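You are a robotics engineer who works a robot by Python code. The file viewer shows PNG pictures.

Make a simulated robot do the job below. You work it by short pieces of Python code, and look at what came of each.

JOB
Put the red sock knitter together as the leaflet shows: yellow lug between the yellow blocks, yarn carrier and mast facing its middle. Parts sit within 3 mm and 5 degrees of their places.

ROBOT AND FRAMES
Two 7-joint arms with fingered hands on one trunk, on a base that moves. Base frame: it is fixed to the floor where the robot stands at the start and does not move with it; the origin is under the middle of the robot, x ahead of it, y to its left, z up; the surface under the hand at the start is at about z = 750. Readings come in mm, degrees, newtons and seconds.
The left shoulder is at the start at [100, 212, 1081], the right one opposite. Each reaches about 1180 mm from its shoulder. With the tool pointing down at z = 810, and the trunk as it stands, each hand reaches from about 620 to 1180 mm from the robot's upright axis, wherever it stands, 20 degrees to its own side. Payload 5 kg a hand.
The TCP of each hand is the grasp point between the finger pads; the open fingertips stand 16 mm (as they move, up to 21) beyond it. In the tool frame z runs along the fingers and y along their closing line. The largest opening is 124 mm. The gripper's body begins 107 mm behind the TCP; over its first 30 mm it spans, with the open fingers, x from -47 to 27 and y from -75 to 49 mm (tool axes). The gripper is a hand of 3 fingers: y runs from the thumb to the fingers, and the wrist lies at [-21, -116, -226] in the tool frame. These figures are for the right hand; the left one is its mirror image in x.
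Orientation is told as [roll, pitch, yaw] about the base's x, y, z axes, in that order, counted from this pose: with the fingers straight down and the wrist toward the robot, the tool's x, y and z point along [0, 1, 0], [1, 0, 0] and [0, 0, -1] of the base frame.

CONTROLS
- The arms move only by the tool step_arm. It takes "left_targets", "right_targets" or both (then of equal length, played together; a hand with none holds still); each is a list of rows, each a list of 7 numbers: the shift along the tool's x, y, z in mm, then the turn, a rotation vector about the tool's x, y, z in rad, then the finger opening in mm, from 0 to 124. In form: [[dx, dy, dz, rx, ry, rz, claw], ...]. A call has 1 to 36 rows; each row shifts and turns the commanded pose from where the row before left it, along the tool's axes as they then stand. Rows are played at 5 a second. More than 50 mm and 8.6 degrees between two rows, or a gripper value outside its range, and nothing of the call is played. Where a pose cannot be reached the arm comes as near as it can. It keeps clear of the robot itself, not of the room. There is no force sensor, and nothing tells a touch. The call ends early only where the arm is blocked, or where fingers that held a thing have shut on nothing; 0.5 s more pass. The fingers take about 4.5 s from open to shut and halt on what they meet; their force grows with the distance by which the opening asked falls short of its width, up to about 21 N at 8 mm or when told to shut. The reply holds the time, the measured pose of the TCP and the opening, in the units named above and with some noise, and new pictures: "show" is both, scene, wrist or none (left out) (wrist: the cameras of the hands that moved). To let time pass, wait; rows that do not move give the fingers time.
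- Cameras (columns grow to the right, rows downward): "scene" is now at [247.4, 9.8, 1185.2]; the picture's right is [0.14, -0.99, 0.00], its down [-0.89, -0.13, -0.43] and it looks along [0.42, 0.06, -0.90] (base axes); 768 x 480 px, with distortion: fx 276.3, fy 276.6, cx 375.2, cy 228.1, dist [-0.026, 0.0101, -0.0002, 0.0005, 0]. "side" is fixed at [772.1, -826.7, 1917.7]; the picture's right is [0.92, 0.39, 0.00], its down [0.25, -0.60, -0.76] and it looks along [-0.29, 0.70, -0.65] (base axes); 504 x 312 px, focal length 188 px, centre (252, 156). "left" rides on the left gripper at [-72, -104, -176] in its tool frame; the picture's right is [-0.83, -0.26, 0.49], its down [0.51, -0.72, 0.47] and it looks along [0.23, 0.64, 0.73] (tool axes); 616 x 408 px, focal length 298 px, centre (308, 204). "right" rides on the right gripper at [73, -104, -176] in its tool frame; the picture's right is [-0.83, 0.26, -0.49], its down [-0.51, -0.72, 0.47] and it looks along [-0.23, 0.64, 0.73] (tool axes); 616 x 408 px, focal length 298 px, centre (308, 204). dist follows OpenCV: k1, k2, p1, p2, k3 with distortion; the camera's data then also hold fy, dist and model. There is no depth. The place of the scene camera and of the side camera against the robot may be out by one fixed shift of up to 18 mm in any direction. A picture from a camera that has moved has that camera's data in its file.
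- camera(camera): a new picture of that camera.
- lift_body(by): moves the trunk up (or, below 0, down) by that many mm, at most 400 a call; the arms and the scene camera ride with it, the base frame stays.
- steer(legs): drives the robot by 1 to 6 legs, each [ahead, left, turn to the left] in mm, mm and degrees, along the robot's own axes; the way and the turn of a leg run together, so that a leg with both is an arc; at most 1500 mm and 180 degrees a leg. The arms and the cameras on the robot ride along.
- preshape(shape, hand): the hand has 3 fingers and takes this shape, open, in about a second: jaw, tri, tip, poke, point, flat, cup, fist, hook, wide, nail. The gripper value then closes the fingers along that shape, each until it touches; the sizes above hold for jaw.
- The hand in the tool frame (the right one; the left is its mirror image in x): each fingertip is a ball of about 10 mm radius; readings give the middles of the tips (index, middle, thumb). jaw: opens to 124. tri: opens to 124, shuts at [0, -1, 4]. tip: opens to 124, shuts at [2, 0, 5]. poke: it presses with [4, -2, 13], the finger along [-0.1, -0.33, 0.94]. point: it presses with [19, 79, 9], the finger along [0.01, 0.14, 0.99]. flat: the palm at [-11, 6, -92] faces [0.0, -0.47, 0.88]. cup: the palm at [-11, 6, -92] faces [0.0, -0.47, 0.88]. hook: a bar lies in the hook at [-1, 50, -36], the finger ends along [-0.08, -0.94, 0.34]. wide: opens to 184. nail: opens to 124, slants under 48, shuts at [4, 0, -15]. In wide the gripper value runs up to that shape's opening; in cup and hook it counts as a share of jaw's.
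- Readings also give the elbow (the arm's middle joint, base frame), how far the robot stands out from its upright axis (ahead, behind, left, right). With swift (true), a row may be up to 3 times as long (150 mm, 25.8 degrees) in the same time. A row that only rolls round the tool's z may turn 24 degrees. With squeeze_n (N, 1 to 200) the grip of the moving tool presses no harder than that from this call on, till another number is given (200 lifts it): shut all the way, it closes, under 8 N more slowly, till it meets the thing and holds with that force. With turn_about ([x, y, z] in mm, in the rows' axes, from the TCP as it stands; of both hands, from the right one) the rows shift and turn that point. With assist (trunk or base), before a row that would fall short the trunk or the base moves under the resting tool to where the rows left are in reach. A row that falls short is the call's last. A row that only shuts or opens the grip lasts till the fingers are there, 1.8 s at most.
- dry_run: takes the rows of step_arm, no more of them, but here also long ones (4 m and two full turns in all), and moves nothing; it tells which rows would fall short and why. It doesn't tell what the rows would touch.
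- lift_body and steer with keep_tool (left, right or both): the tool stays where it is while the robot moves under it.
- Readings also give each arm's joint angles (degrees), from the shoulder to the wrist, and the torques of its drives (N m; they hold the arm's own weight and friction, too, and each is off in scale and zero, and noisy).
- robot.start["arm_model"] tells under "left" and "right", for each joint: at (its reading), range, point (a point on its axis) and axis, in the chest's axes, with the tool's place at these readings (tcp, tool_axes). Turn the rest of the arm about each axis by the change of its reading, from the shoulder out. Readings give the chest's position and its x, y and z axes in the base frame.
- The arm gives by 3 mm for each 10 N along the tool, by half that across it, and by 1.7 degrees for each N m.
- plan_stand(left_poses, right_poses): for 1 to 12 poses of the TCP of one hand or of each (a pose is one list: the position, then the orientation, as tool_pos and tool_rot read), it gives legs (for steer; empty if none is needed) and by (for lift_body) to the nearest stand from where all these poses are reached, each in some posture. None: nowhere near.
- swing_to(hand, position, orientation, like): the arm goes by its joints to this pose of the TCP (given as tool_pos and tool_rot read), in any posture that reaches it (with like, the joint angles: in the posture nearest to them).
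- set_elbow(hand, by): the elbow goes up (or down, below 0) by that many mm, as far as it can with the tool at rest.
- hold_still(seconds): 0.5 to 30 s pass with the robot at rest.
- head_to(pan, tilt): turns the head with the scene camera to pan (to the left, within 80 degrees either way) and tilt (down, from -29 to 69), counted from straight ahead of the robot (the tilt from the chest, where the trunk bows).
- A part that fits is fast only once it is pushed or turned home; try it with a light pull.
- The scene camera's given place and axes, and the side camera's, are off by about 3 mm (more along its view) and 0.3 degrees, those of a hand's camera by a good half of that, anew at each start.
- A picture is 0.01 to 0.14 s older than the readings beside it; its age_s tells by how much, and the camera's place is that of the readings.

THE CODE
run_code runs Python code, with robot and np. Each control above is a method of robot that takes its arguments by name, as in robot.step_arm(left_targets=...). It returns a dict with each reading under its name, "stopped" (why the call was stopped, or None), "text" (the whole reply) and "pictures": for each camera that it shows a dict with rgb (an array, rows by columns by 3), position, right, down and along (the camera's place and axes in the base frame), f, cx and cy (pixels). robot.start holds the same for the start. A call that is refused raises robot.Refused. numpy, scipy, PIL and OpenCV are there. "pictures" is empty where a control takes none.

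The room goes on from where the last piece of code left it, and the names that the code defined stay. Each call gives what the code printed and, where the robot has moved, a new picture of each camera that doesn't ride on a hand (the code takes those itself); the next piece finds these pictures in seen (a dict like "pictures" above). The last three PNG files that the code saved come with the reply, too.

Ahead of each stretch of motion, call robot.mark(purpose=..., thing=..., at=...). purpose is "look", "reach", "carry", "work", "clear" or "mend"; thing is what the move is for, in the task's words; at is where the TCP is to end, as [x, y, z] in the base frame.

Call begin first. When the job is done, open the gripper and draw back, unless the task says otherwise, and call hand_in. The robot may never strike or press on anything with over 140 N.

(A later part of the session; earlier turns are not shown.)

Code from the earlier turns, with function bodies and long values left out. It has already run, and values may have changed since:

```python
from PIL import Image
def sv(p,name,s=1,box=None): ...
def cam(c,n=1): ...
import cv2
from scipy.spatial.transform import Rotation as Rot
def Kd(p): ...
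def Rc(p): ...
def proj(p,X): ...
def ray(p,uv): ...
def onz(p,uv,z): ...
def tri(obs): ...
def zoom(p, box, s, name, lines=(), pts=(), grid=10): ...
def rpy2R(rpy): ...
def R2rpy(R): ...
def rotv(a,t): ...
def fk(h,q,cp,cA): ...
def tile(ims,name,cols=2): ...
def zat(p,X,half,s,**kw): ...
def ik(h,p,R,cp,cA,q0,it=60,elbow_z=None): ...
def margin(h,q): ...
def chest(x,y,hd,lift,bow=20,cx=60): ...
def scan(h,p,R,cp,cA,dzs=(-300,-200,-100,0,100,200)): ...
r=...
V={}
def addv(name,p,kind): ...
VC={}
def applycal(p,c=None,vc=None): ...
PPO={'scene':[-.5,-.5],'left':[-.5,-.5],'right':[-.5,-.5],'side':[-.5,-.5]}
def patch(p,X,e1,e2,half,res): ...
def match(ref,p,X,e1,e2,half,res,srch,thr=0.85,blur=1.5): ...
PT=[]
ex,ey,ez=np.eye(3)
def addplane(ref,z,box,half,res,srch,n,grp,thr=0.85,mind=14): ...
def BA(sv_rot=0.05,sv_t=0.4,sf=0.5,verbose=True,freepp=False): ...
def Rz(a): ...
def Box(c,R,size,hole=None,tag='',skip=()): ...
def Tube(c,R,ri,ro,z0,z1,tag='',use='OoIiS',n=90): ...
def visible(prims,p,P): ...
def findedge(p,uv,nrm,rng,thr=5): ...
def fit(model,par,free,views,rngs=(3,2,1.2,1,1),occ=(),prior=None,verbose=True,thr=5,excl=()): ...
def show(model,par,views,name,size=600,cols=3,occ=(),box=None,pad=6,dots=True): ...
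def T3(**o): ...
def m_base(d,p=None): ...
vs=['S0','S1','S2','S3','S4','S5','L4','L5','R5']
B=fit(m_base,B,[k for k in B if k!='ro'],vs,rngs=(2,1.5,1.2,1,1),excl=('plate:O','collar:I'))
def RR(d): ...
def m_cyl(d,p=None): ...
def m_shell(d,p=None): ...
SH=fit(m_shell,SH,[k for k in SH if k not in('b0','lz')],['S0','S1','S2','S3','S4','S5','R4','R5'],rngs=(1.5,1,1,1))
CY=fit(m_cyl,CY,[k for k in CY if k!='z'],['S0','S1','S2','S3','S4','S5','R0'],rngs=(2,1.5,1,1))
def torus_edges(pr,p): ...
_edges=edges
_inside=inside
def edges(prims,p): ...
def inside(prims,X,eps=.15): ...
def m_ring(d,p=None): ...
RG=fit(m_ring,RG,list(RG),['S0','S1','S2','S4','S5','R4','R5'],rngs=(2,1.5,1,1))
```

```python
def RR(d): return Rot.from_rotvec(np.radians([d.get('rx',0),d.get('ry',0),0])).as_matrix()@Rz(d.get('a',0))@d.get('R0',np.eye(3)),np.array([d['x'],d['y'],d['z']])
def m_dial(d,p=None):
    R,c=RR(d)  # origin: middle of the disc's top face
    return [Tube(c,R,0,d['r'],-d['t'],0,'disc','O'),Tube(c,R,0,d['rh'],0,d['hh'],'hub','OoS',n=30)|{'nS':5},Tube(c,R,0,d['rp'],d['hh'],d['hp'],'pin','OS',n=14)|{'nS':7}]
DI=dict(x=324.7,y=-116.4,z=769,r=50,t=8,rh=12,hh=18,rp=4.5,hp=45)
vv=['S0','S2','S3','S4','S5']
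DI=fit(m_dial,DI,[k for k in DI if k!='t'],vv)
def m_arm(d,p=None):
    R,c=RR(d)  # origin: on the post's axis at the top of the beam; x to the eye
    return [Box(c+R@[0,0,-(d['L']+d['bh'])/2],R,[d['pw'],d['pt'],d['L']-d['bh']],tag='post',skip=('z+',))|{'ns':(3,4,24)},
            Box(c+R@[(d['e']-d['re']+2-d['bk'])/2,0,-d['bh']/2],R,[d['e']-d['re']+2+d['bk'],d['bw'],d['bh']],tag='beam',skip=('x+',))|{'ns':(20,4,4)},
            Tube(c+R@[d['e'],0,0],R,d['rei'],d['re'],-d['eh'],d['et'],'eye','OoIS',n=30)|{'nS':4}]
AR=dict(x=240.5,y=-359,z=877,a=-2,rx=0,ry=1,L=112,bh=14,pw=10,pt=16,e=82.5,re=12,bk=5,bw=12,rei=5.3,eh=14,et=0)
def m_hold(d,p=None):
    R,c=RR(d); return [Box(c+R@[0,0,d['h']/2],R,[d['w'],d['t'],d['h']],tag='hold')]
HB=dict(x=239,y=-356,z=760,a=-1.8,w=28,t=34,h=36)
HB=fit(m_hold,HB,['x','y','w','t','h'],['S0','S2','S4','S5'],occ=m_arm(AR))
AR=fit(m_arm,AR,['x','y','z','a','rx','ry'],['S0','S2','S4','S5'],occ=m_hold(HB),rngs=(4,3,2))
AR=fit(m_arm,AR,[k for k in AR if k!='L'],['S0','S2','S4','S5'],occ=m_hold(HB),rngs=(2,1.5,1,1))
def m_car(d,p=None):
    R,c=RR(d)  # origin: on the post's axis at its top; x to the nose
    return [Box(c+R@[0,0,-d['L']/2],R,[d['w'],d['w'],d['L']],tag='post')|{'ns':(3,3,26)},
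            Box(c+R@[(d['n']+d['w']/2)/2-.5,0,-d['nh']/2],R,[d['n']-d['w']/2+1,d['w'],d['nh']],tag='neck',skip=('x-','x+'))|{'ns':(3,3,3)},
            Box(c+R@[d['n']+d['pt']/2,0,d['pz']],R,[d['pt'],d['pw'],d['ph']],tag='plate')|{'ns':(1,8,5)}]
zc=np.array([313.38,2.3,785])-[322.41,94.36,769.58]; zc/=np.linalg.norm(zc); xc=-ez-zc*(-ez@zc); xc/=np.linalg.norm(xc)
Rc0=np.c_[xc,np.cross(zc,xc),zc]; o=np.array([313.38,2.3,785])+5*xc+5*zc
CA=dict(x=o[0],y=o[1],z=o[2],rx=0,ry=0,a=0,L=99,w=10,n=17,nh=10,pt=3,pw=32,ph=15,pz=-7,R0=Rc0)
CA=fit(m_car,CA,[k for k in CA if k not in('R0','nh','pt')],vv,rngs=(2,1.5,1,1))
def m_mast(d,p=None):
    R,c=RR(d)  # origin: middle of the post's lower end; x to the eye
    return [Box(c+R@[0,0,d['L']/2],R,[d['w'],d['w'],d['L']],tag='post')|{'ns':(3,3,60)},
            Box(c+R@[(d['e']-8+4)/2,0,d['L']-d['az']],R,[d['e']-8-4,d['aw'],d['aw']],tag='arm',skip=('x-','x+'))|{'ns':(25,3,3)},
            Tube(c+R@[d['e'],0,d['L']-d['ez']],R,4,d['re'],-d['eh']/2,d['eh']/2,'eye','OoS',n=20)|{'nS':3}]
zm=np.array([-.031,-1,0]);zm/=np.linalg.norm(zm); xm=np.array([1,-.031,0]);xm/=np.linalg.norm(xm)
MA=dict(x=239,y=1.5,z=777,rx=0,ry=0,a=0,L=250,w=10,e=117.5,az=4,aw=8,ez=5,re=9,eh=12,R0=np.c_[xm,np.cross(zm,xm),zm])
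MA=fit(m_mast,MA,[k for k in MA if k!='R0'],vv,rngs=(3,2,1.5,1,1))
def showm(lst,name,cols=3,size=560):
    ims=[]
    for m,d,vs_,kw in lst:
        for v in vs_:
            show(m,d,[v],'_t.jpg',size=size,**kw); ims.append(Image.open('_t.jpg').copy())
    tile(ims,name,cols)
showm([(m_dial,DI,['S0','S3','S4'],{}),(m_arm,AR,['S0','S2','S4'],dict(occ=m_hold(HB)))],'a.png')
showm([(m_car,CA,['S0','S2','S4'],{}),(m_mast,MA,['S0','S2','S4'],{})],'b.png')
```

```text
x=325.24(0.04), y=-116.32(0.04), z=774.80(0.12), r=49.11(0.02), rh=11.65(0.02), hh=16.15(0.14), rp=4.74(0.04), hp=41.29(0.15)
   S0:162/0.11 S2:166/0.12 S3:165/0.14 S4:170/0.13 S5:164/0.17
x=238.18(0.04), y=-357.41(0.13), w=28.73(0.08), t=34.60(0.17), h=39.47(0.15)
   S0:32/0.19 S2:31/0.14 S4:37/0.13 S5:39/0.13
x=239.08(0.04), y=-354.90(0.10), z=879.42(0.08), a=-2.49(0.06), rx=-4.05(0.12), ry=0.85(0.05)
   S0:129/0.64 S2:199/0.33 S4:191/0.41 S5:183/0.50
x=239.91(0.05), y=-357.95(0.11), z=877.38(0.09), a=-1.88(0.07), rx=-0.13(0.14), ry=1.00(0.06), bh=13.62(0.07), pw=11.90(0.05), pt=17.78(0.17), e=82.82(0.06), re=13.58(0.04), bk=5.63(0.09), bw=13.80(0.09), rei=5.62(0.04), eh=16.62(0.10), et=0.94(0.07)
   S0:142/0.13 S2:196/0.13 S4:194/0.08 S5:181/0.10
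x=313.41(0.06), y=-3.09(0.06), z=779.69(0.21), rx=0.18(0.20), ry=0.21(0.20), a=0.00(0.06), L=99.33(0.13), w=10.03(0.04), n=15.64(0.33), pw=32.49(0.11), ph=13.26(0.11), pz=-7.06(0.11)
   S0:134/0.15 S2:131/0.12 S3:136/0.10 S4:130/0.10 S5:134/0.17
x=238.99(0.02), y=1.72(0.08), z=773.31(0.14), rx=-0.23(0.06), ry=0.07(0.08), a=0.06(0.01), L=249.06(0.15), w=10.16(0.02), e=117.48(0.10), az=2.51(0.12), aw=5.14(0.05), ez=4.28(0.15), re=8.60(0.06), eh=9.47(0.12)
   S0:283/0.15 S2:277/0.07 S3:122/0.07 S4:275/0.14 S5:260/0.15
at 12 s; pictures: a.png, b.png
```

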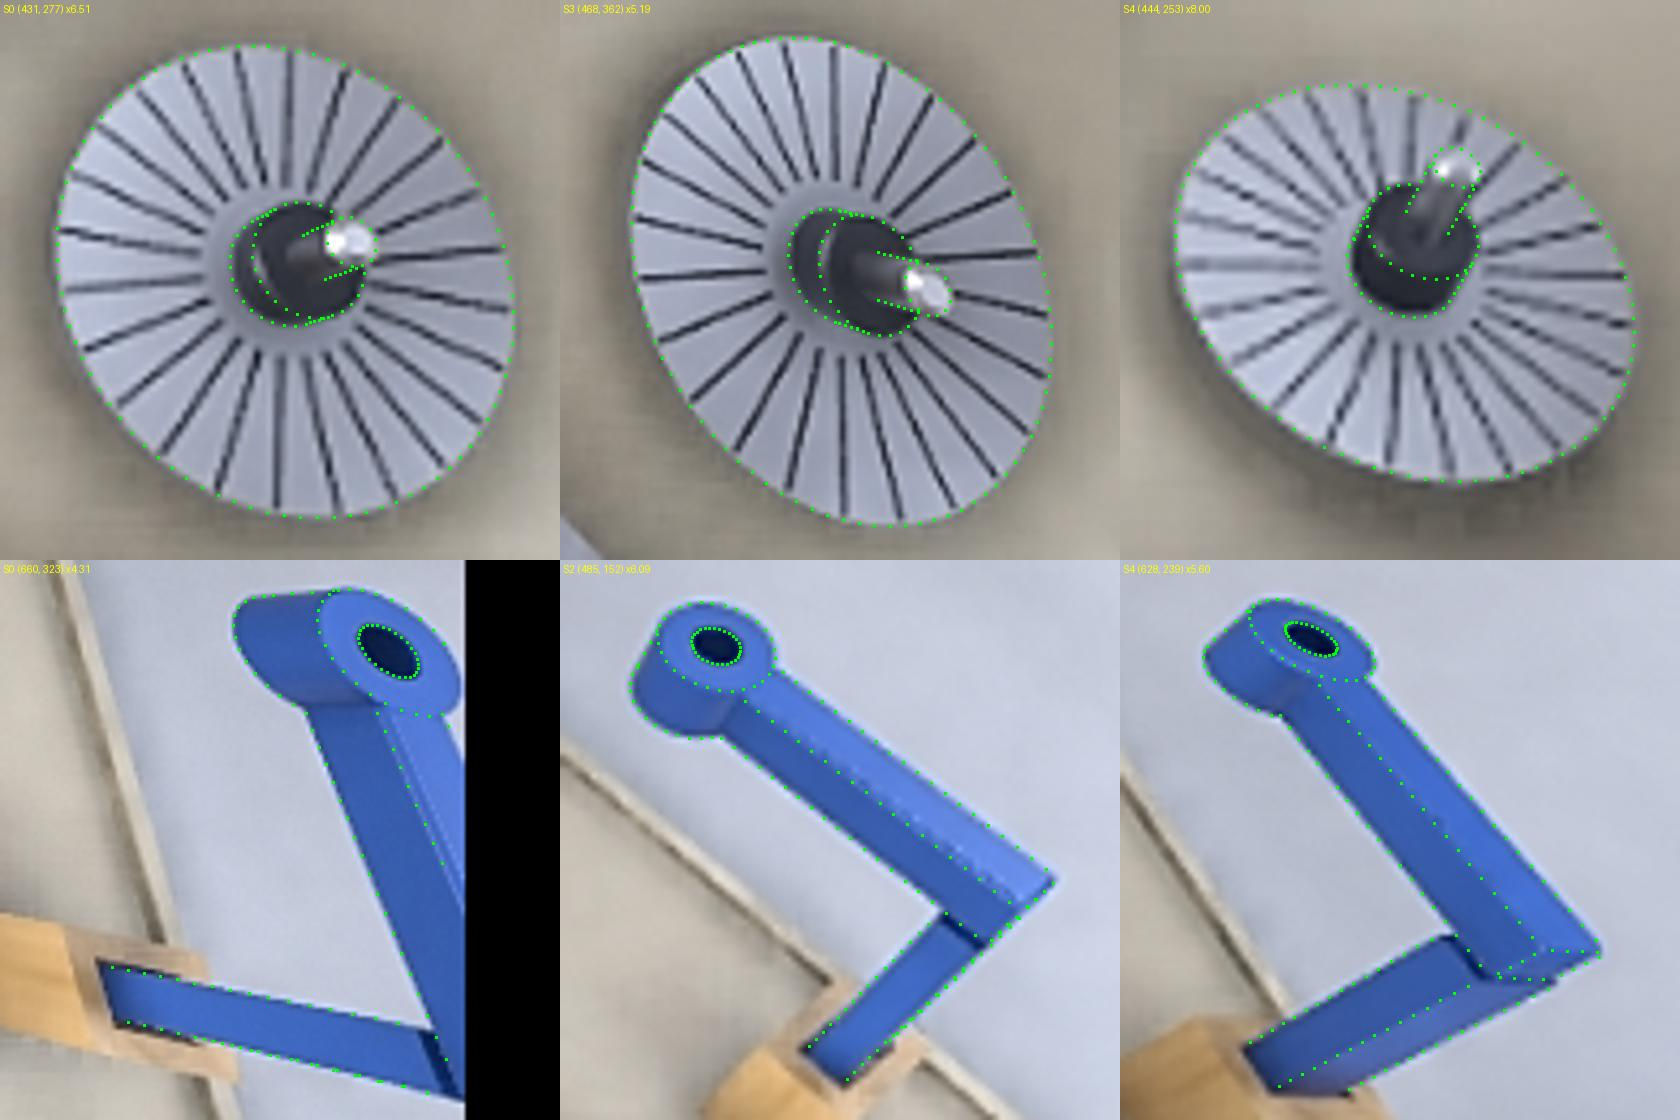

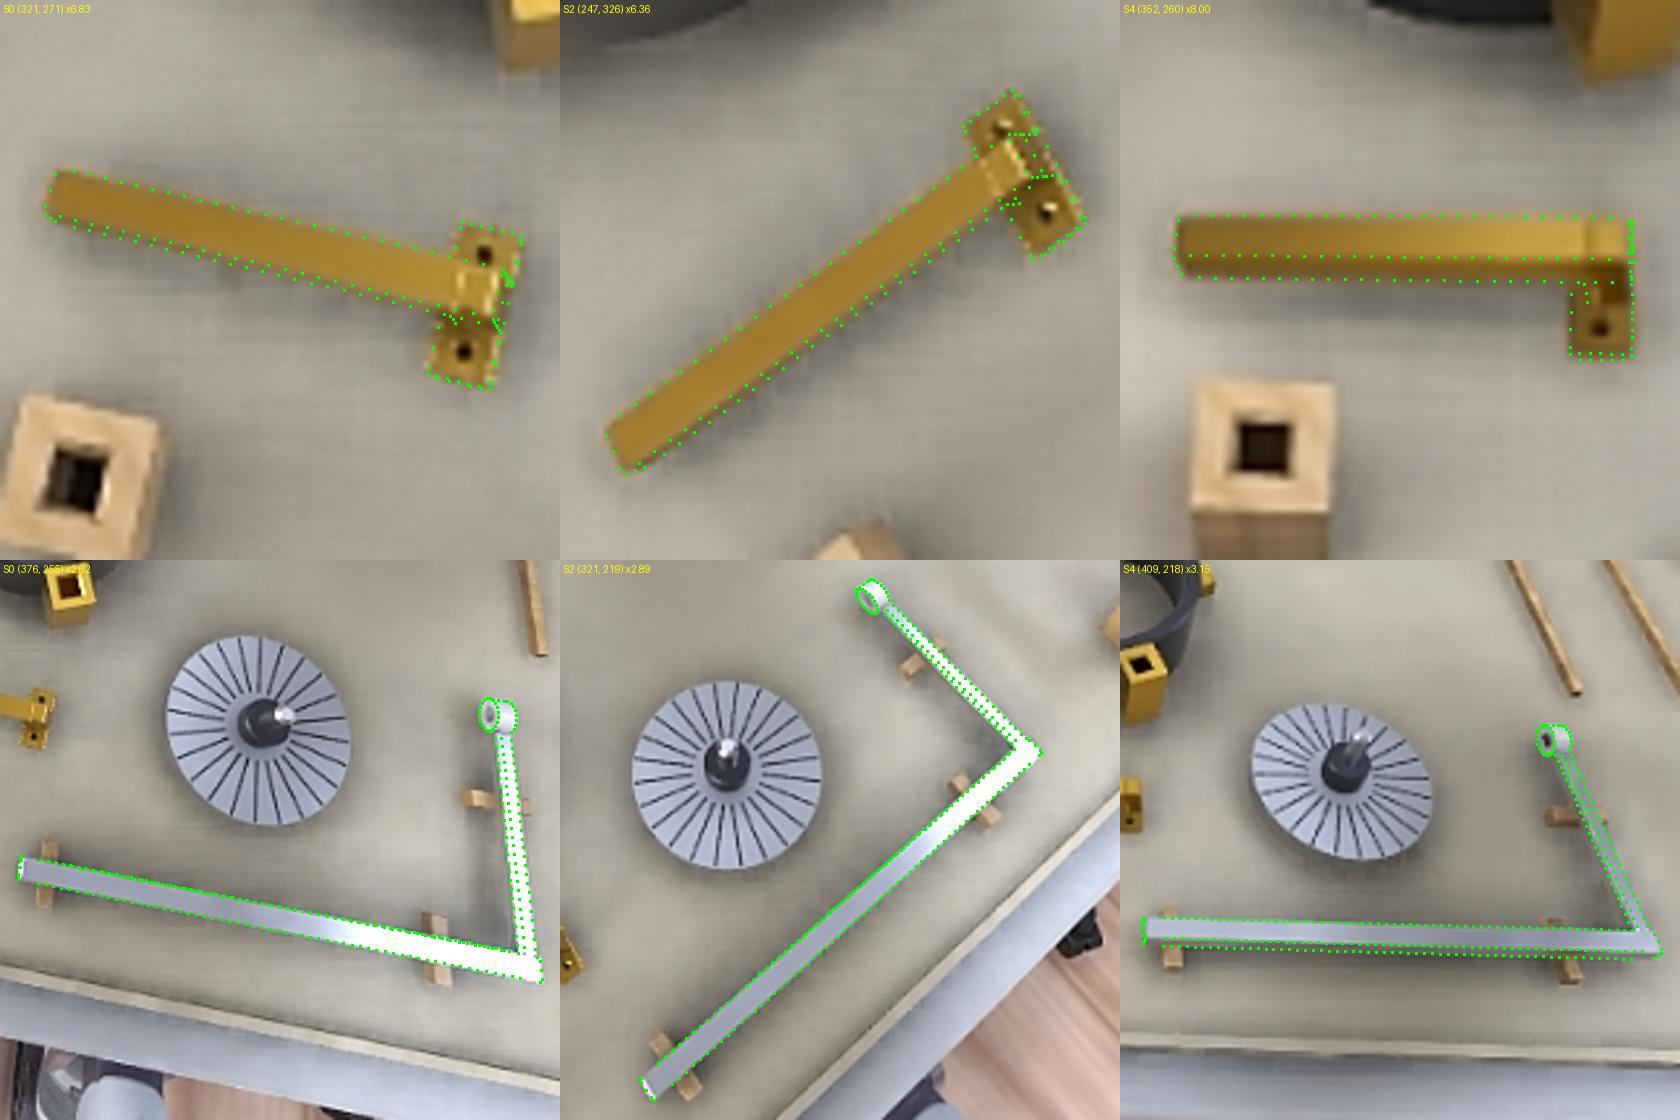

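```python
from scipy.spatial.transform import Slerp
ST=dict(r)
def upd(r):
    ST.update({k:v for k,v in r.items() if k!='pictures'}); return r
def pose(h): return np.array(ST[h+'_tool_pos'],float),rpy2R(ST[h+'_tool_rot'])
CMD={h:pose(h) for h in ('left','right')}; GR={'left':124,'right':124}
def status(h):
    p,R=pose(h); cp,cR=CMD[h]
    print(h,'t',ST['t'],'stop',ST['stopped'],'pos',p,'rot',ST[h+'_tool_rot'],'w',ST[h+'_width'],'| meas-cmd',p-cp,np.degrees(Rot.from_matrix(R@cR.T).as_rotvec()))
    print('   tips',ST[h+'_fingertips'],'q',ST[h+'_joint angles'],'elbow',ST[h+'_elbow'],'tq',ST[h+'_joint torques'])
def interp(A,Bq,t):
    return A[0]+(Bq[0]-A[0])*t, Rot.from_rotvec(t*Rot.from_matrix(Bq[1]@A[1].T).as_rotvec()).as_matrix()@A[1]
def plan(start,wps,v=35,w=7,rad=60,ramp=3,vend=None):
    W=[start]+[(np.array(p,float),R if np.shape(R)==(3,3) else rpy2R(R)) for p,R in wps]
    ln=lambda A,Bq:max(np.linalg.norm(A[0]-Bq[0]),v/w*np.degrees(Rot.from_matrix(A[1]@Bq[1].T).magnitude()),1e-6)
    rads=[rad]*len(W) if np.isscalar(rad) else [0]+list(rad)
    D=[W[0]]; cur=W[0]
    for i in range(1,len(W)):
        if i<len(W)-1:
            a=interp(W[i],W[i-1],min(.5 if i>1 else .9,rads[i]/ln(W[i],W[i-1]))); b=interp(W[i],W[i+1],min(.5 if i<len(W)-2 else .9,rads[i]/ln(W[i],W[i+1])))
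            D+=[interp(cur,a,t) for t in np.linspace(0,1,8)[1:]]
            D+=[interp(interp(a,W[i],t),interp(W[i],b,t),t) for t in np.linspace(0,1,14)[1:]]; cur=b
        else: D+=[interp(cur,W[i],t) for t in np.linspace(0,1,8)[1:]]
    s=np.r_[0,np.cumsum([ln(a,b) for a,b in zip(D,D[1:])])]
    n=1
    while True:
        k=np.arange(n); prof=np.minimum(1,np.minimum((k+1)/(ramp+1),(n-k)/(ramp+1)))
        if prof.sum()*v>=s[-1]: break
        n+=1
    ss=np.cumsum(prof)/prof.sum()*s[-1]; out=[]
    for x in ss:
        j=min(max(np.searchsorted(s,x),1),len(s)-1); out.append(interp(D[j-1],D[j],(x-s[j-1])/(s[j]-s[j-1])))
    return out
def torows(start,ps,g):
    rows=[];p,R=start; gs=[g]*len(ps) if np.isscalar(g) else g
    for (q,Q),gg in zip(ps,gs):
        rows.append([*map(float,R.T@(q-p)),*map(float,Rot.from_matrix(R.T@Q).as_rotvec()),float(gg)]); p,R=q,Q
    return rows
def go(h,wps,g=None,dry=False,sq=None,extra=0,**kw):
    g=GR[h] if g is None else g
    ps=plan(CMD[h],wps,**kw); ps+=[ps[-1]]*extra; rows=torows(CMD[h],ps,g)
    assert len(rows)<=36,len(rows)
    if dry: print(len(rows),'rows:',robot.dry_run(**{h+'_targets':rows})['text']); return ps
    a={h+'_targets':rows}
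    if sq is not None: a['squeeze_n']=sq
    r=upd(robot.step_arm(**a)); CMD[h]=ps[-1]; GR[h]=rows[-1][6]; status(h)
    if r['stopped']: print(r['text'])
    return r
def grip(h,g,sq=None,n=1):
    a={h+'_targets':[[0,0,0,0,0,0,float(g)]]*n}
    if sq is not None: a['squeeze_n']=sq
    r=upd(robot.step_arm(**a)); GR[h]=g; status(h); return r
def snap(k,cams=('scene','right','left'),n=3):
    for c in cams:
        p=addv({'scene':'S','right':'R','left':'L','side':'D'}[c]+str(k),cam(c,n),c)
        p['tool']={h:pose(h) for h in ('left','right')}; p['cmd']=dict(CMD); p['tips']={h:np.array(ST[h+'_fingertips']) for h in ('left','right')}
robot.mark(purpose="reach",thing="needle cylinder",at=[665,-320,835])
upd(robot.preshape(shape='wide',hand='right')); status('right')
Rg=rpy2R([0,0,10]); pc=np.array([CY['x'],CY['y'],0])+Rg@[3.5,0,0]
go('right',[(pc+[-15,30,990],Rg),(pc+[0,0,895],Rg)],g=138,dry=True)
go('right',[(pc+[-15,30,990],Rg),(pc+[0,0,895],Rg)],g=138)
snap(6); sv(V['R6'],'a.png',2)
```

```text
right t 12.5 stop None pos [ 490.     5.3 1253.1] rot [0.0, 0.1, 0.0] w 182.7 | meas-cmd [-2.  -0.3  1. ] [ 0.  -0.2  0. ]
   tips [[8.8, 98.6, -17.7], [-16.4, 99.2, -17.3], [0.7, -102.9, -18.1]] q [100.8, 28.1, -47.1, 113.0, 52.5, -115.2, 59.5] elbow [289.1, -350.1, 1206.0] tq [26.39, -10.32, 12.11, -1.61, -0.86, 0.55, 0.33]
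18 rows: every row is in reach
right fingertips at the last pose, as now bent (base frame): [[762.0, -293.0, 916.0], [766.0, -317.0, 915.0], [563.0, -336.0, 915.0]]
right t 16.5 stop None pos [ 666.6 -321.   896.1] rot [0.0, -0.2, 9.9] w 137.4 | meas-cmd [ 2.46 -1.5   1.1 ] [ 0.03 -0.2  -0.1 ]
   tips [[8.4, 77.9, -0.3], [-15.7, 79.3, 0.7], [0.9, -79.3, -2.0]] q [79.0, 51.7, -56.0, 82.1, 58.8, -56.5, 16.7] elbow [136.2, -508.1, 1114.0] tq [25.21, -0.13, 14.44, 5.3, 0.02, 0.88, 0.36]
at 17 s; pictures: scene, side, a.png
```

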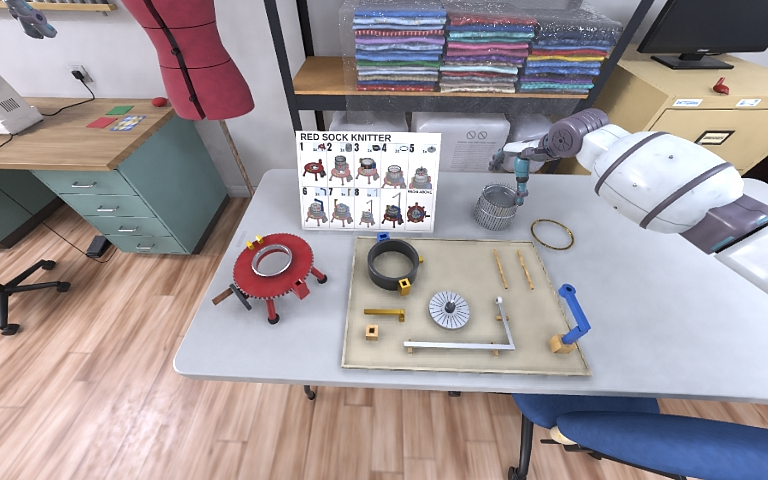

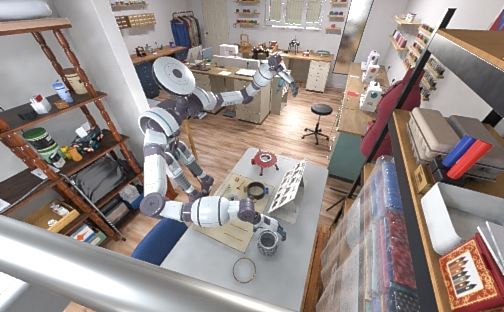

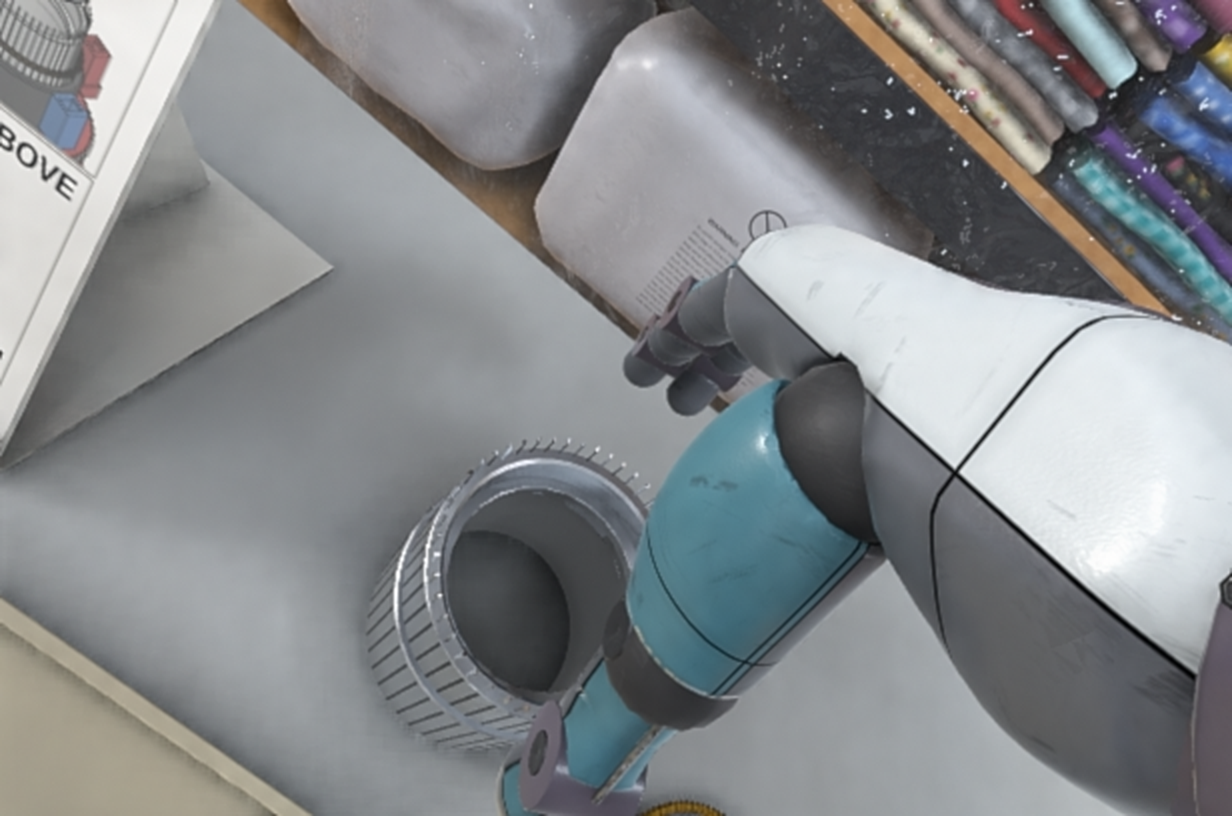

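```python
status('left')
def polymask(p,polys):
    m=np.zeros(p['g'].shape,np.uint8)
    for q in polys: cv2.fillPoly(m,[np.array(q,np.int32)],1)
    p['mask']=m>0
RH=[(616,160),(560,148),(480,138),(410,108),(380,112),(340,138),(308,180),(340,215),(322,250),(310,300),(298,330),(285,345),(268,350),(246,385),(246,408),(325,408),(372,355),(440,280),(460,330),(530,385),(580,408),(616,408)]
polymask(V['R6'],[RH])
def m_cyl(d,p=None):
    R,c=RR(d)
    return [Tube(c,R,d['ri'],d['r1'],0,d['h1'],'low','OoiS'),Tube(c,R,d['ri'],d['r2'],d['h1'],d['h'],'up','OS'),Tube(c,R,d['rl'],d['ri']+1,d['hl']-3,d['hl'],'ledge','Ii')]
CY.update(ri=50.5,r2=56.5,hl=81,rl=44.5)
addv('D6',cam('side',3),'side')
ims=[]
for n,bx,s in (('R6',(170,160,380,408),4),('S6',(465,125,555,235),9)):
    p=V[n]; tp,tR=V['R6']['tool']['right']; tips=tp+V['R6']['tips']['right']@tR.T
    ims.append(zoom(p,bx,s,None,pts=tips,grid=0))
tile(ims,'b.png')
showm([(m_cyl,CY,['R6'],{})],'a.png',1,1000)
for n in ('R0','R4','R5','R6'):
    p=V[n]; print(n,p['pos0'])
p=V['R6']; tp,tR=p['tool']['right']; print(tR.T@(p['pos0']-tp)); print(np.round(p['R0']@tR,4).tolist())
```

```text
left t 16.5 stop None pos [ 468.4  599.2 1311.1] rot [0.0, 0.1, 0.0] w 123.7 | meas-cmd [-0.5 -0.5  1.2] [ 0.1 -0.2 -0. ]
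   tips [[-9.3, 70.5, 4.1], [15.8, 70.6, 5.7], [0.5, -72.3, 2.3]] q [83.5, 61.6, -11.5, 98.5, 65.4, -106.6, 13.6] elbow [81.0, 690.5, 1192.7] tq [27.19, 15.03, 13.09, 4.77, -0.27, 1.42, 0.27]
R0 [ 586.7   17.9 1229.8]
R4 [ 386.6   77.4 1229.4]
R5 [ 387.9   77.9 1427.7]
R6 [ 549.1 -265.5 1071.2]
[  74.88 -105.6  -175.47]
[[-0.8302, 0.2583, -0.4939], [-0.506, -0.7209, 0.4735], [-0.2338, 0.6431, 0.7293]]
at 17 s; pictures: b.png, a.png
```

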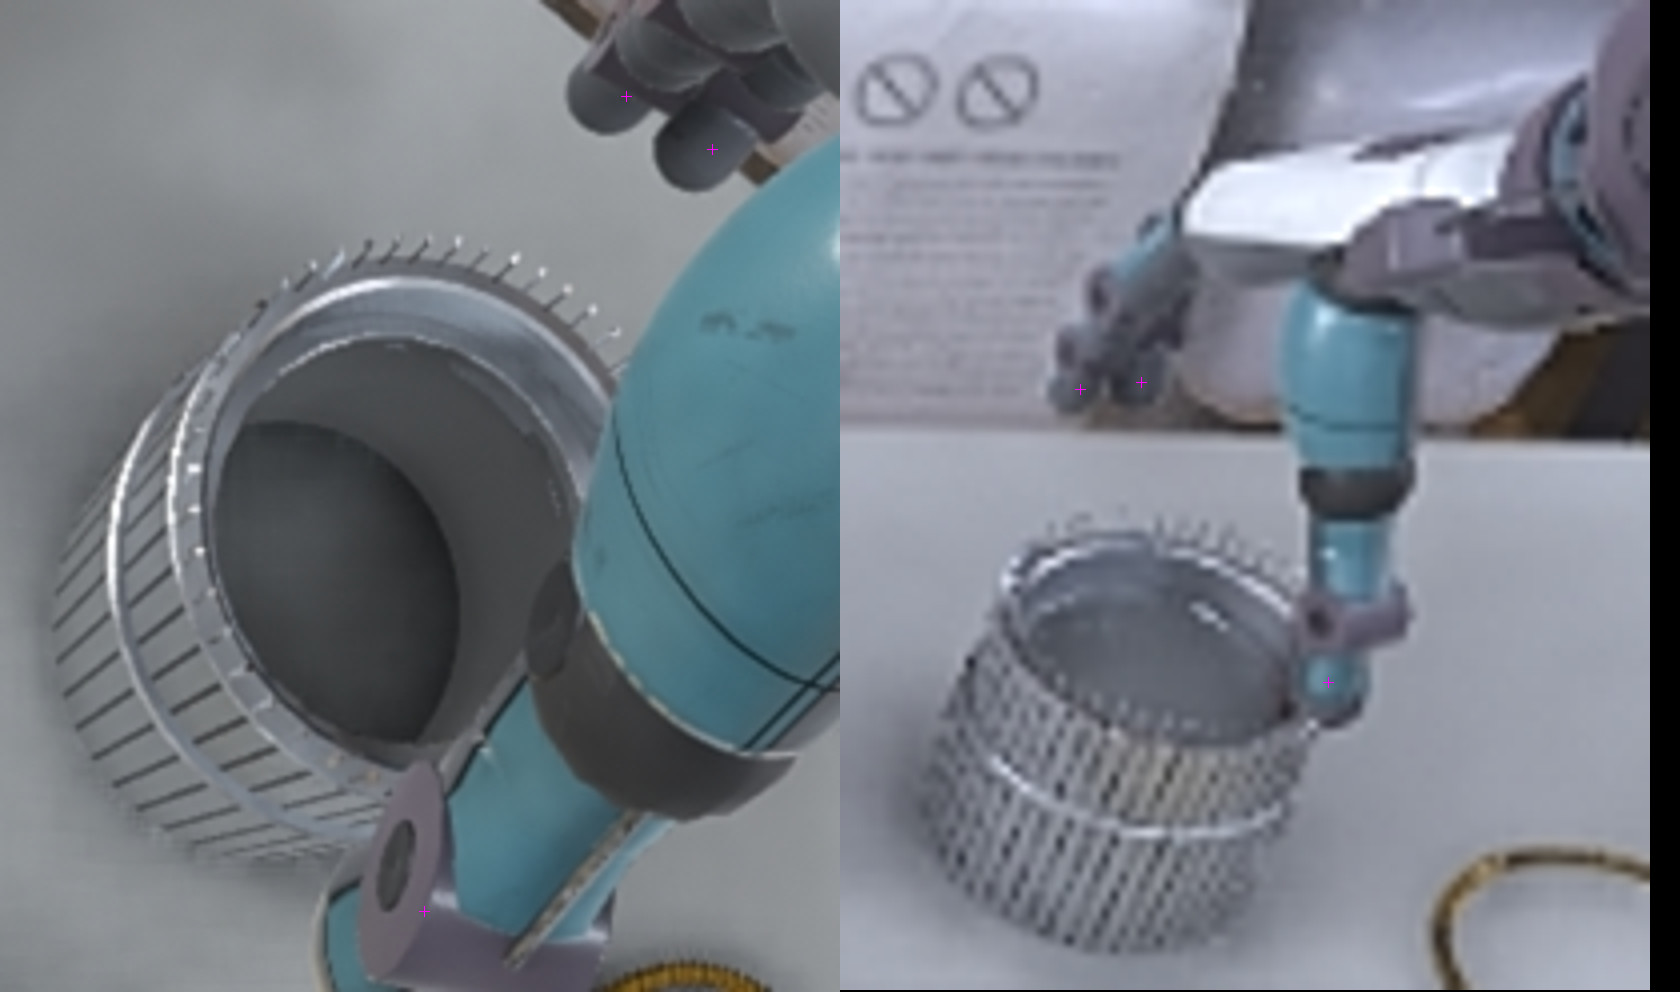

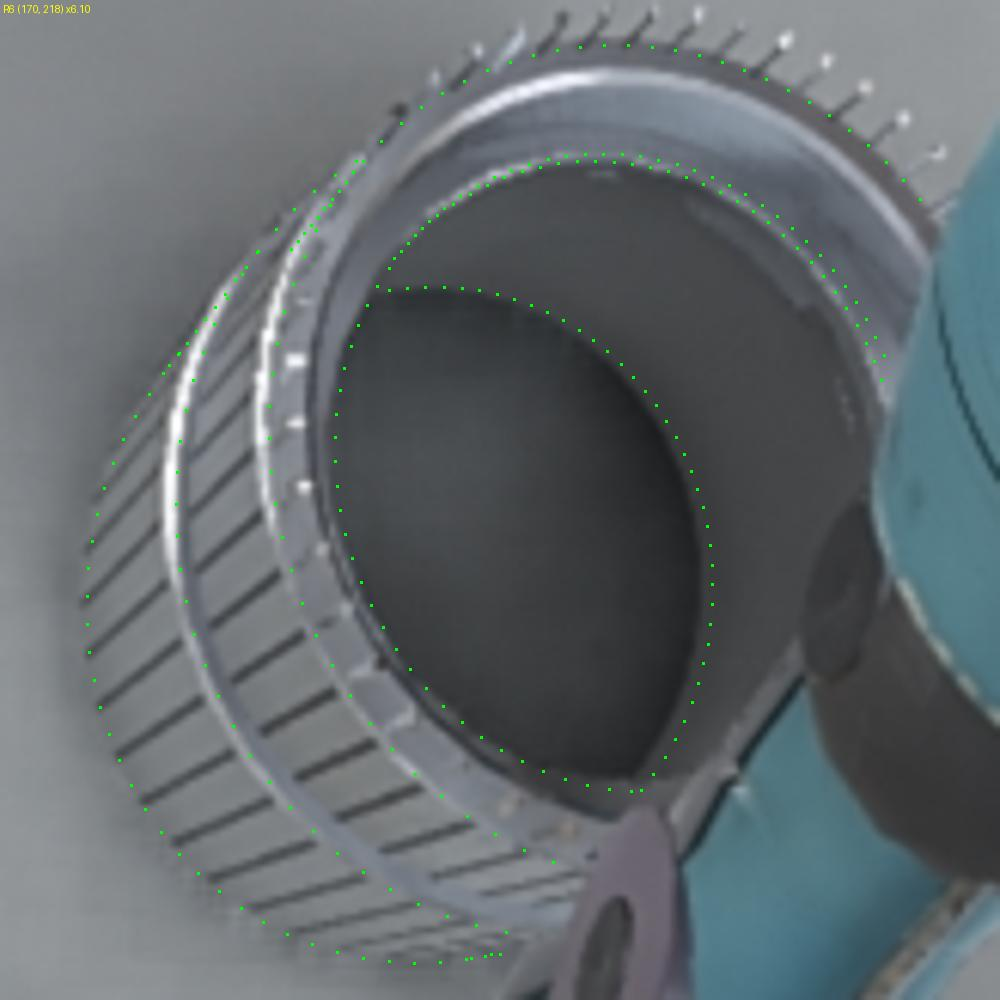

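```python
np.set_printoptions(precision=4)
for n in ('L0','L4','L5','L6','S5','S6','R0','R4','R5'):
    p=V[n]; print(n,p['pos0'],p['R0'].ravel())
np.set_printoptions(precision=2)
def addobs(n,srch=8,thr=.88):
    k=0
    for t in PT:
        uv=match(V[t['ref']],V[n],t['X'],*t['e'],t['half'],t['res'],srch,thr)
        if uv is not None:
            m=V[n].get('mask')
            if m is not None and m[max(0,int(uv[1])-6):int(uv[1])+6,max(0,int(uv[0])-6):int(uv[0])+6].any(): continue
            t['obs'][n]=uv; k+=1
    return k
for n in ('L6','S6','R6'): print(n,addobs(n))
print(np.median([t['obs']['L6']-t['obs']['L5'] for t in PT if 'L5' in t['obs'] and 'L6' in t['obs']],0),np.median([t['obs']['S6']-t['obs']['S5'] for t in PT if 'S5' in t['obs'] and 'S6' in t['obs']],0))
for o1,o2 in ((0,0),(0,-.5),(-.5,0),(-.5,-.5)):
    PPO['scene']=[o1,o1]; PPO['left']=PPO['right']=[o2,o2]
    print(o1,o2,BA(sv_rot=.01,sv_t=.06,sf=.1,verbose=False),BA(sv_rot=.05,sv_t=.4,sf=.1,verbose=False))
BA(sv_rot=.05,sv_t=.4,sf=.1)
```

```text
L0 [ 562.5  466.5 1286.5] [-0.2625 -0.83   -0.4922 -0.7223  0.5072 -0.4701  0.6398  0.2321 -0.7326]
L4 [ 365.2  527.1 1286.7] [-0.2616 -0.8304 -0.492  -0.7216  0.5068 -0.4717  0.641   0.2316 -0.7318]
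L5 [ 364.3  527.4 1484.8] [-0.2646 -0.8301 -0.4908 -0.7229  0.5076 -0.4688  0.6383  0.2308 -0.7344]
L6 [ 363.2  527.6 1486. ] [-0.2634 -0.8304 -0.491  -0.7216  0.5074 -0.471   0.6402  0.2302 -0.7329]
S5 [  11.    60.7 1420.1] [-0.0008 -1.      0.     -0.743   0.0006 -0.6693  0.6693 -0.0006 -0.743 ]
S6 [   8.7   60.5 1422.4] [-0.0007 -1.     -0.0001 -0.7423  0.0006 -0.67    0.67   -0.0004 -0.7423]
R0 [ 586.7   17.9 1229.8] [ 0.2619 -0.8302  0.4921 -0.7224 -0.5067 -0.4705  0.64   -0.2323 -0.7324]
R4 [ 386.6   77.4 1229.4] [ 0.2613 -0.8307  0.4916 -0.723  -0.5058 -0.4705  0.6395 -0.2324 -0.7328]
R5 [ 387.9   77.9 1427.7] [ 0.2625 -0.8313  0.4899 -0.7245 -0.5051 -0.469   0.6374 -0.2318 -0.7349]
L6 53
S6 95
R6 0
[0.26 1.15] [0.04 0.31]
0 0 339.7110033164978 112.58372810357258
0 -0.5 338.3516607751793 111.50000425126126
-0.5 0 323.7291884200766 110.90399621268872
-0.5 -0.5 321.3052030556482 109.12105129401087
scene [-0.02  0.4   0.19 -1.09 -0.41 -3.18  7.8   2.   -7.43  0.  ] 
   +- [0.05 0.05 0.07 0.54 0.72 1.13 1.75 1.46 2.06 0.06]
left [ 0.07 -0.14  0.14 -0.4  -0.52 -1.9   0.   -0.    0.   -0.02] 
   +- [0.07 0.07 0.08 1.31 1.29 1.98 0.01 0.01 0.01 0.09]
right [ 0.27 -0.06 -0.   -0.35  0.56  0.48 -0.   -0.   -0.    0.01] 
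   +- [0.07 0.07 0.07 1.3  1.28 1.98 0.01 0.01 0.01 0.09]
S0 67 med 0.06 [ 0.   -0.   -0.    0.01  0.05 -0.02]
S1 90 med 0.06 [ 0.01  0.01  0.   -0.07 -0.07  0.02]
S2 52 med 0.05 [ 0.    0.01  0.02  0.07  0.02 -0.  ]
S3 81 med 0.05 [ 0.    0.    0.    0.04 -0.01 -0.01]
S4 88 med 0.05 [-0.01  0.01  0.01  0.04  0.01  0.07]
S5 95 med 0.05 [-0.01 -0.   -0.01 -0.3  -0.06  0.26]
R0 49 med 0.07 [ 0.   -0.03 -0.06  0.15 -0.42  0.08]
R4 78 med 0.06 [-0.07 -0.01 -0.    0.2   0.5   0.63]
R5 88 med 0.07 [ 0.09  0.04  0.07 -0.38 -0.08 -0.74]
L0 9 med 0.07 [-0.1   0.03  0.03  0.53  0.09  0.13]
L4 27 med 0.08 [ 0.04 -0.03 -0.06 -0.93  0.03 -0.08]
L5 53 med 0.05 [ 0.05 -0.03  0.03  0.18 -0.   -0.28]
S6 95 med 0.07 [ 0.   -0.01 -0.01  0.22  0.05 -0.32]
L6 53 med 0.06 [ 0.02  0.02  0.01  0.22 -0.13  0.28]
at 17 s; pictures: none, as the robot has not moved
```

```python
MNT={'right':(np.array([72.6,-104.3,-175.9]),V['R0']['R0']@rpy2R([0,-.05,0])),'left':(np.array([-72.4,-104.3,-175.7]),V['L0']['R0']@rpy2R([0,-.05,0]))}
def tool_from_cam(p,cal=False):
    t,M=MNT[p['kind']]
    vc=VC.get(p['name'],np.zeros(6)) if cal else np.zeros(6)
    R=(Rot.from_rotvec(np.radians(vc[:3])).as_matrix()@p['R0']).T@M
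    return p['pos0']+vc[3:]-R@t,R
def dpose(A,Bq): return A[0]-Bq[0],np.degrees(Rot.from_matrix(A[1]@Bq[1].T).as_rotvec())
def shiftcmd(h,d,rv=(0,0,0)): CMD[h]=(CMD[h][0]+d,Rot.from_rotvec(np.radians(rv)).as_matrix()@CMD[h][1])
print(dpose(tool_from_cam(V['R6']),CMD['right']))
shiftcmd('right',np.array([1.3,-.5,.9]),(0,-.28,0)); shiftcmd('left',np.array([-.5,-.3,1.0]),(0.1,-.28,0))
go('right',[(pc+[-0.5,0.3,839.5],Rg)],v=18,ramp=2)
grip('right',90,n=2)
snap(7,('scene','right')); print(dpose(tool_from_cam(V['R7']),CMD['right']))
tile([zoom(V['R7'],(170,120,420,408),3,None,grid=0),zoom(V['S7'],(460,140,550,240),9,None,grid=0)],'a.png')
```

```text
(array([1.69, 0.39, 1.3 ]), array([ 0.05, -0.52, -0.19]))
right t 18.1 stop None pos [ 662.2 -319.1  840.2] rot [0.0, 0.2, 9.9] w 137.4 | meas-cmd [-1.44  0.1   0.7 ] [-0.03  0.2  -0.1 ]
   tips [[8.4, 77.9, -0.3], [-15.7, 79.3, 0.7], [0.9, -79.3, -2.0]] q [75.5, 50.2, -56.3, 79.5, 57.1, -52.6, 16.2] elbow [133.3, -498.3, 1094.5] tq [25.15, 0.39, 14.16, 5.82, -0.04, 0.86, 0.38]
right t 19.8 stop None pos [ 662.6 -319.4  843.2] rot [-0.2, 0.6, 9.9] w 111.4 | meas-cmd [-1.04 -0.2   3.7 ] [-0.3   0.56 -0.1 ]
   tips [[8.9, 64.2, 4.6], [-16.1, 64.3, 4.4], [1.1, -65.5, 3.3]] q [75.9, 50.1, -56.4, 79.3, 57.5, -53.3, 15.8] elbow [134.6, -499.7, 1094.4] tq [22.78, -0.61, 12.83, 4.99, 0.0, 0.76, 0.27]
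(array([-1.38, -0.03,  4.19]), array([-0.12,  0.46, -0.05]))
at 20 s; pictures: scene, side, a.png
```

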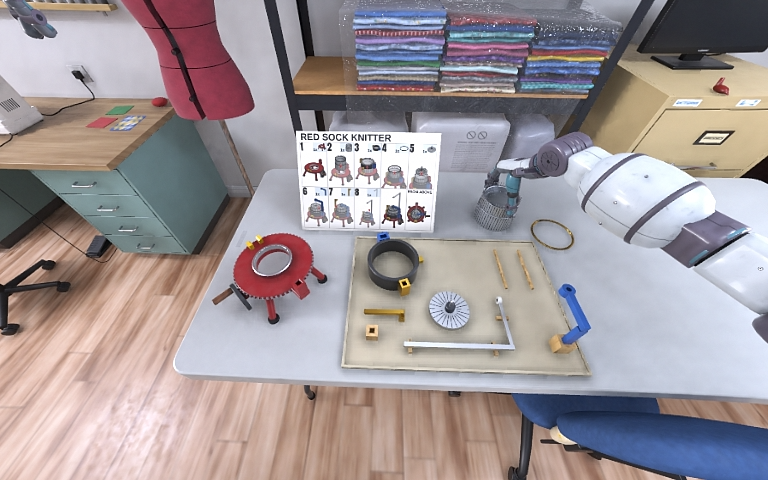

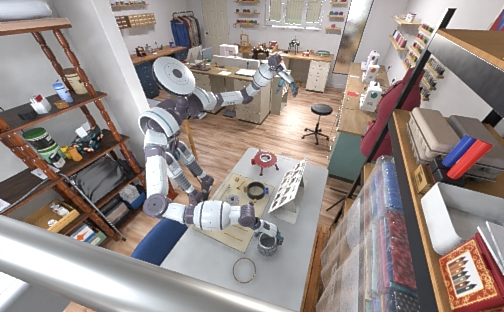

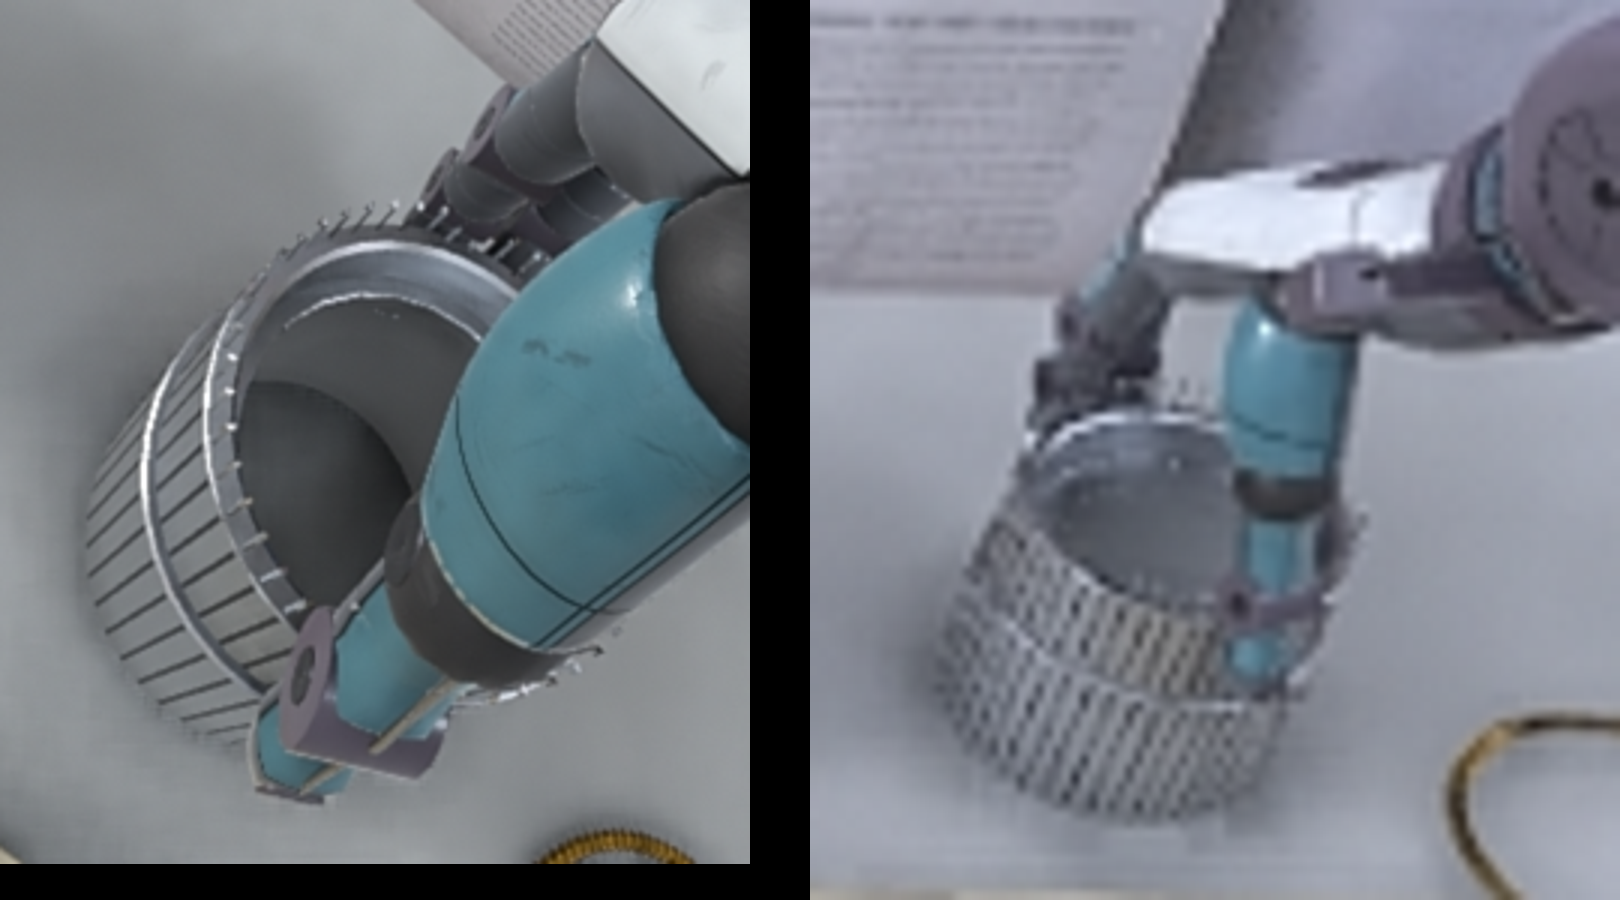

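```python
BC=np.array([B['x'],B['y'],0])
Rp=rpy2R([0,0,60]); pp=BC+Rp@[3.5,-1.0,0]
robot.mark(purpose="carry",thing="needle cylinder",at=[round(pp[0]),round(pp[1]),931])
p0=CMD['right'][0]
w=[(p0+[0,0,90],Rg),([500,-120,1000],rpy2R([0,0,25])),(pp+[0,0,1000],Rp),(pp+[0,0,958],Rp)]
go('right',w,dry=True,v=30,rad=[50,120,35])
go('right',w,v=30,rad=[50,120,35])
snap(8); print(dpose(tool_from_cam(V['R8']),CMD['right']))
tile([zoom(V['R8'],(120,100,420,408),3,None,grid=0),zat(V['S8'],BC+[0,0,900],56,8,grid=0),zoom(V['L8'],(496,240,616,360),7,None,grid=0)],'a.png',2)
```

```text
31 rows: every row is in reach
right fingertips at the last pose, as now bent (base frame): [[439.0, 389.0, 955.0], [461.0, 376.0, 955.0], [381.0, 272.0, 956.0]]
right t 21.4 stop stopped in row 6 (right hand): the held thing left the tool; the commanded pose is now the measured one pos [ 647.4 -299.5  933.8] rot [-0.3, -0.2, 11.7] w 91.9 | meas-cmd [ 232.53 -627.44  -24.2 ] [ -0.13  -0.35 -48.3 ]
   tips [[8.0, 54.2, 5.2], [-16.3, 53.6, 5.1], [-0.2, -58.1, 4.0]] q [80.3, 53.3, -55.4, 87.9, 59.2, -60.2, 18.6] elbow [131.4, -516.5, 1124.6] tq [24.61, -0.72, 14.87, 5.29, 0.04, 0.79, 0.32]
t: 21.4
left_tool_pos: [468.4, 599.3, 1311.0]
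left_tool_rot: [-0.1, 0.1, 0.0]
left_width: 123.7
left_shape: jaw
left_fingertips: [[-9.3, 70.5, 4.1], [15.8, 70.6, 5.7], [0.5, -72.3, 2.3]]
left_joint angles: [83.8, 61.6, -11.5, 98.5, 65.4, -106.7, 13.5]
left_joint torques: [28.15, 14.17, 12.72, 4.09, -0.29, 1.47, 0.1]
left_elbow: [79.3, 686.1, 1194.4]
right_tool_pos: [647.4, -299.5, 933.8]
right_tool_rot: [-0.3, -0.2, 11.7]
right_width: 91.9
right_shape: wide
right_fingertips: [[8.0, 54.2, 5.2], [-16.3, 53.6, 5.1], [-0.2, -58.1, 4.0]]
right_joint angles: [80.3, 53.3, -55.4, 87.9, 59.2, -60.2, 18.6]
right_joint torques: [24.61, -0.72, 14.87, 5.29, 0.04, 0.79, 0.32]
right_elbow: [131.4, -516.5, 1124.6]
right joints allow a turn about the tool's z of: [170.0, -130.0]
trunk travel left (down, up): [-469.0, 94.0]
robot x, y, heading: [-201.3, 58.8, -0.1]
stands out: [941.0, 260.0, 716.0, 669.0]
chest position: [-156.8, 59.8, 1286.1]
chest axes: [[0.9164, 0.0002, -0.4004], [-0.0002, 1.0, 0.0], [0.4004, 0.0001, 0.9164]]
head pan, tilt: [-0.1, 47.9]
stopped in row 6 (right hand): the held thing left the tool; the commanded pose is now the measured one
(array([ 231.27, -626.58,  -24.51]), array([  0.03,  -0.41, -48.49]))
at 21 s; pictures: scene, side, a.png
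```

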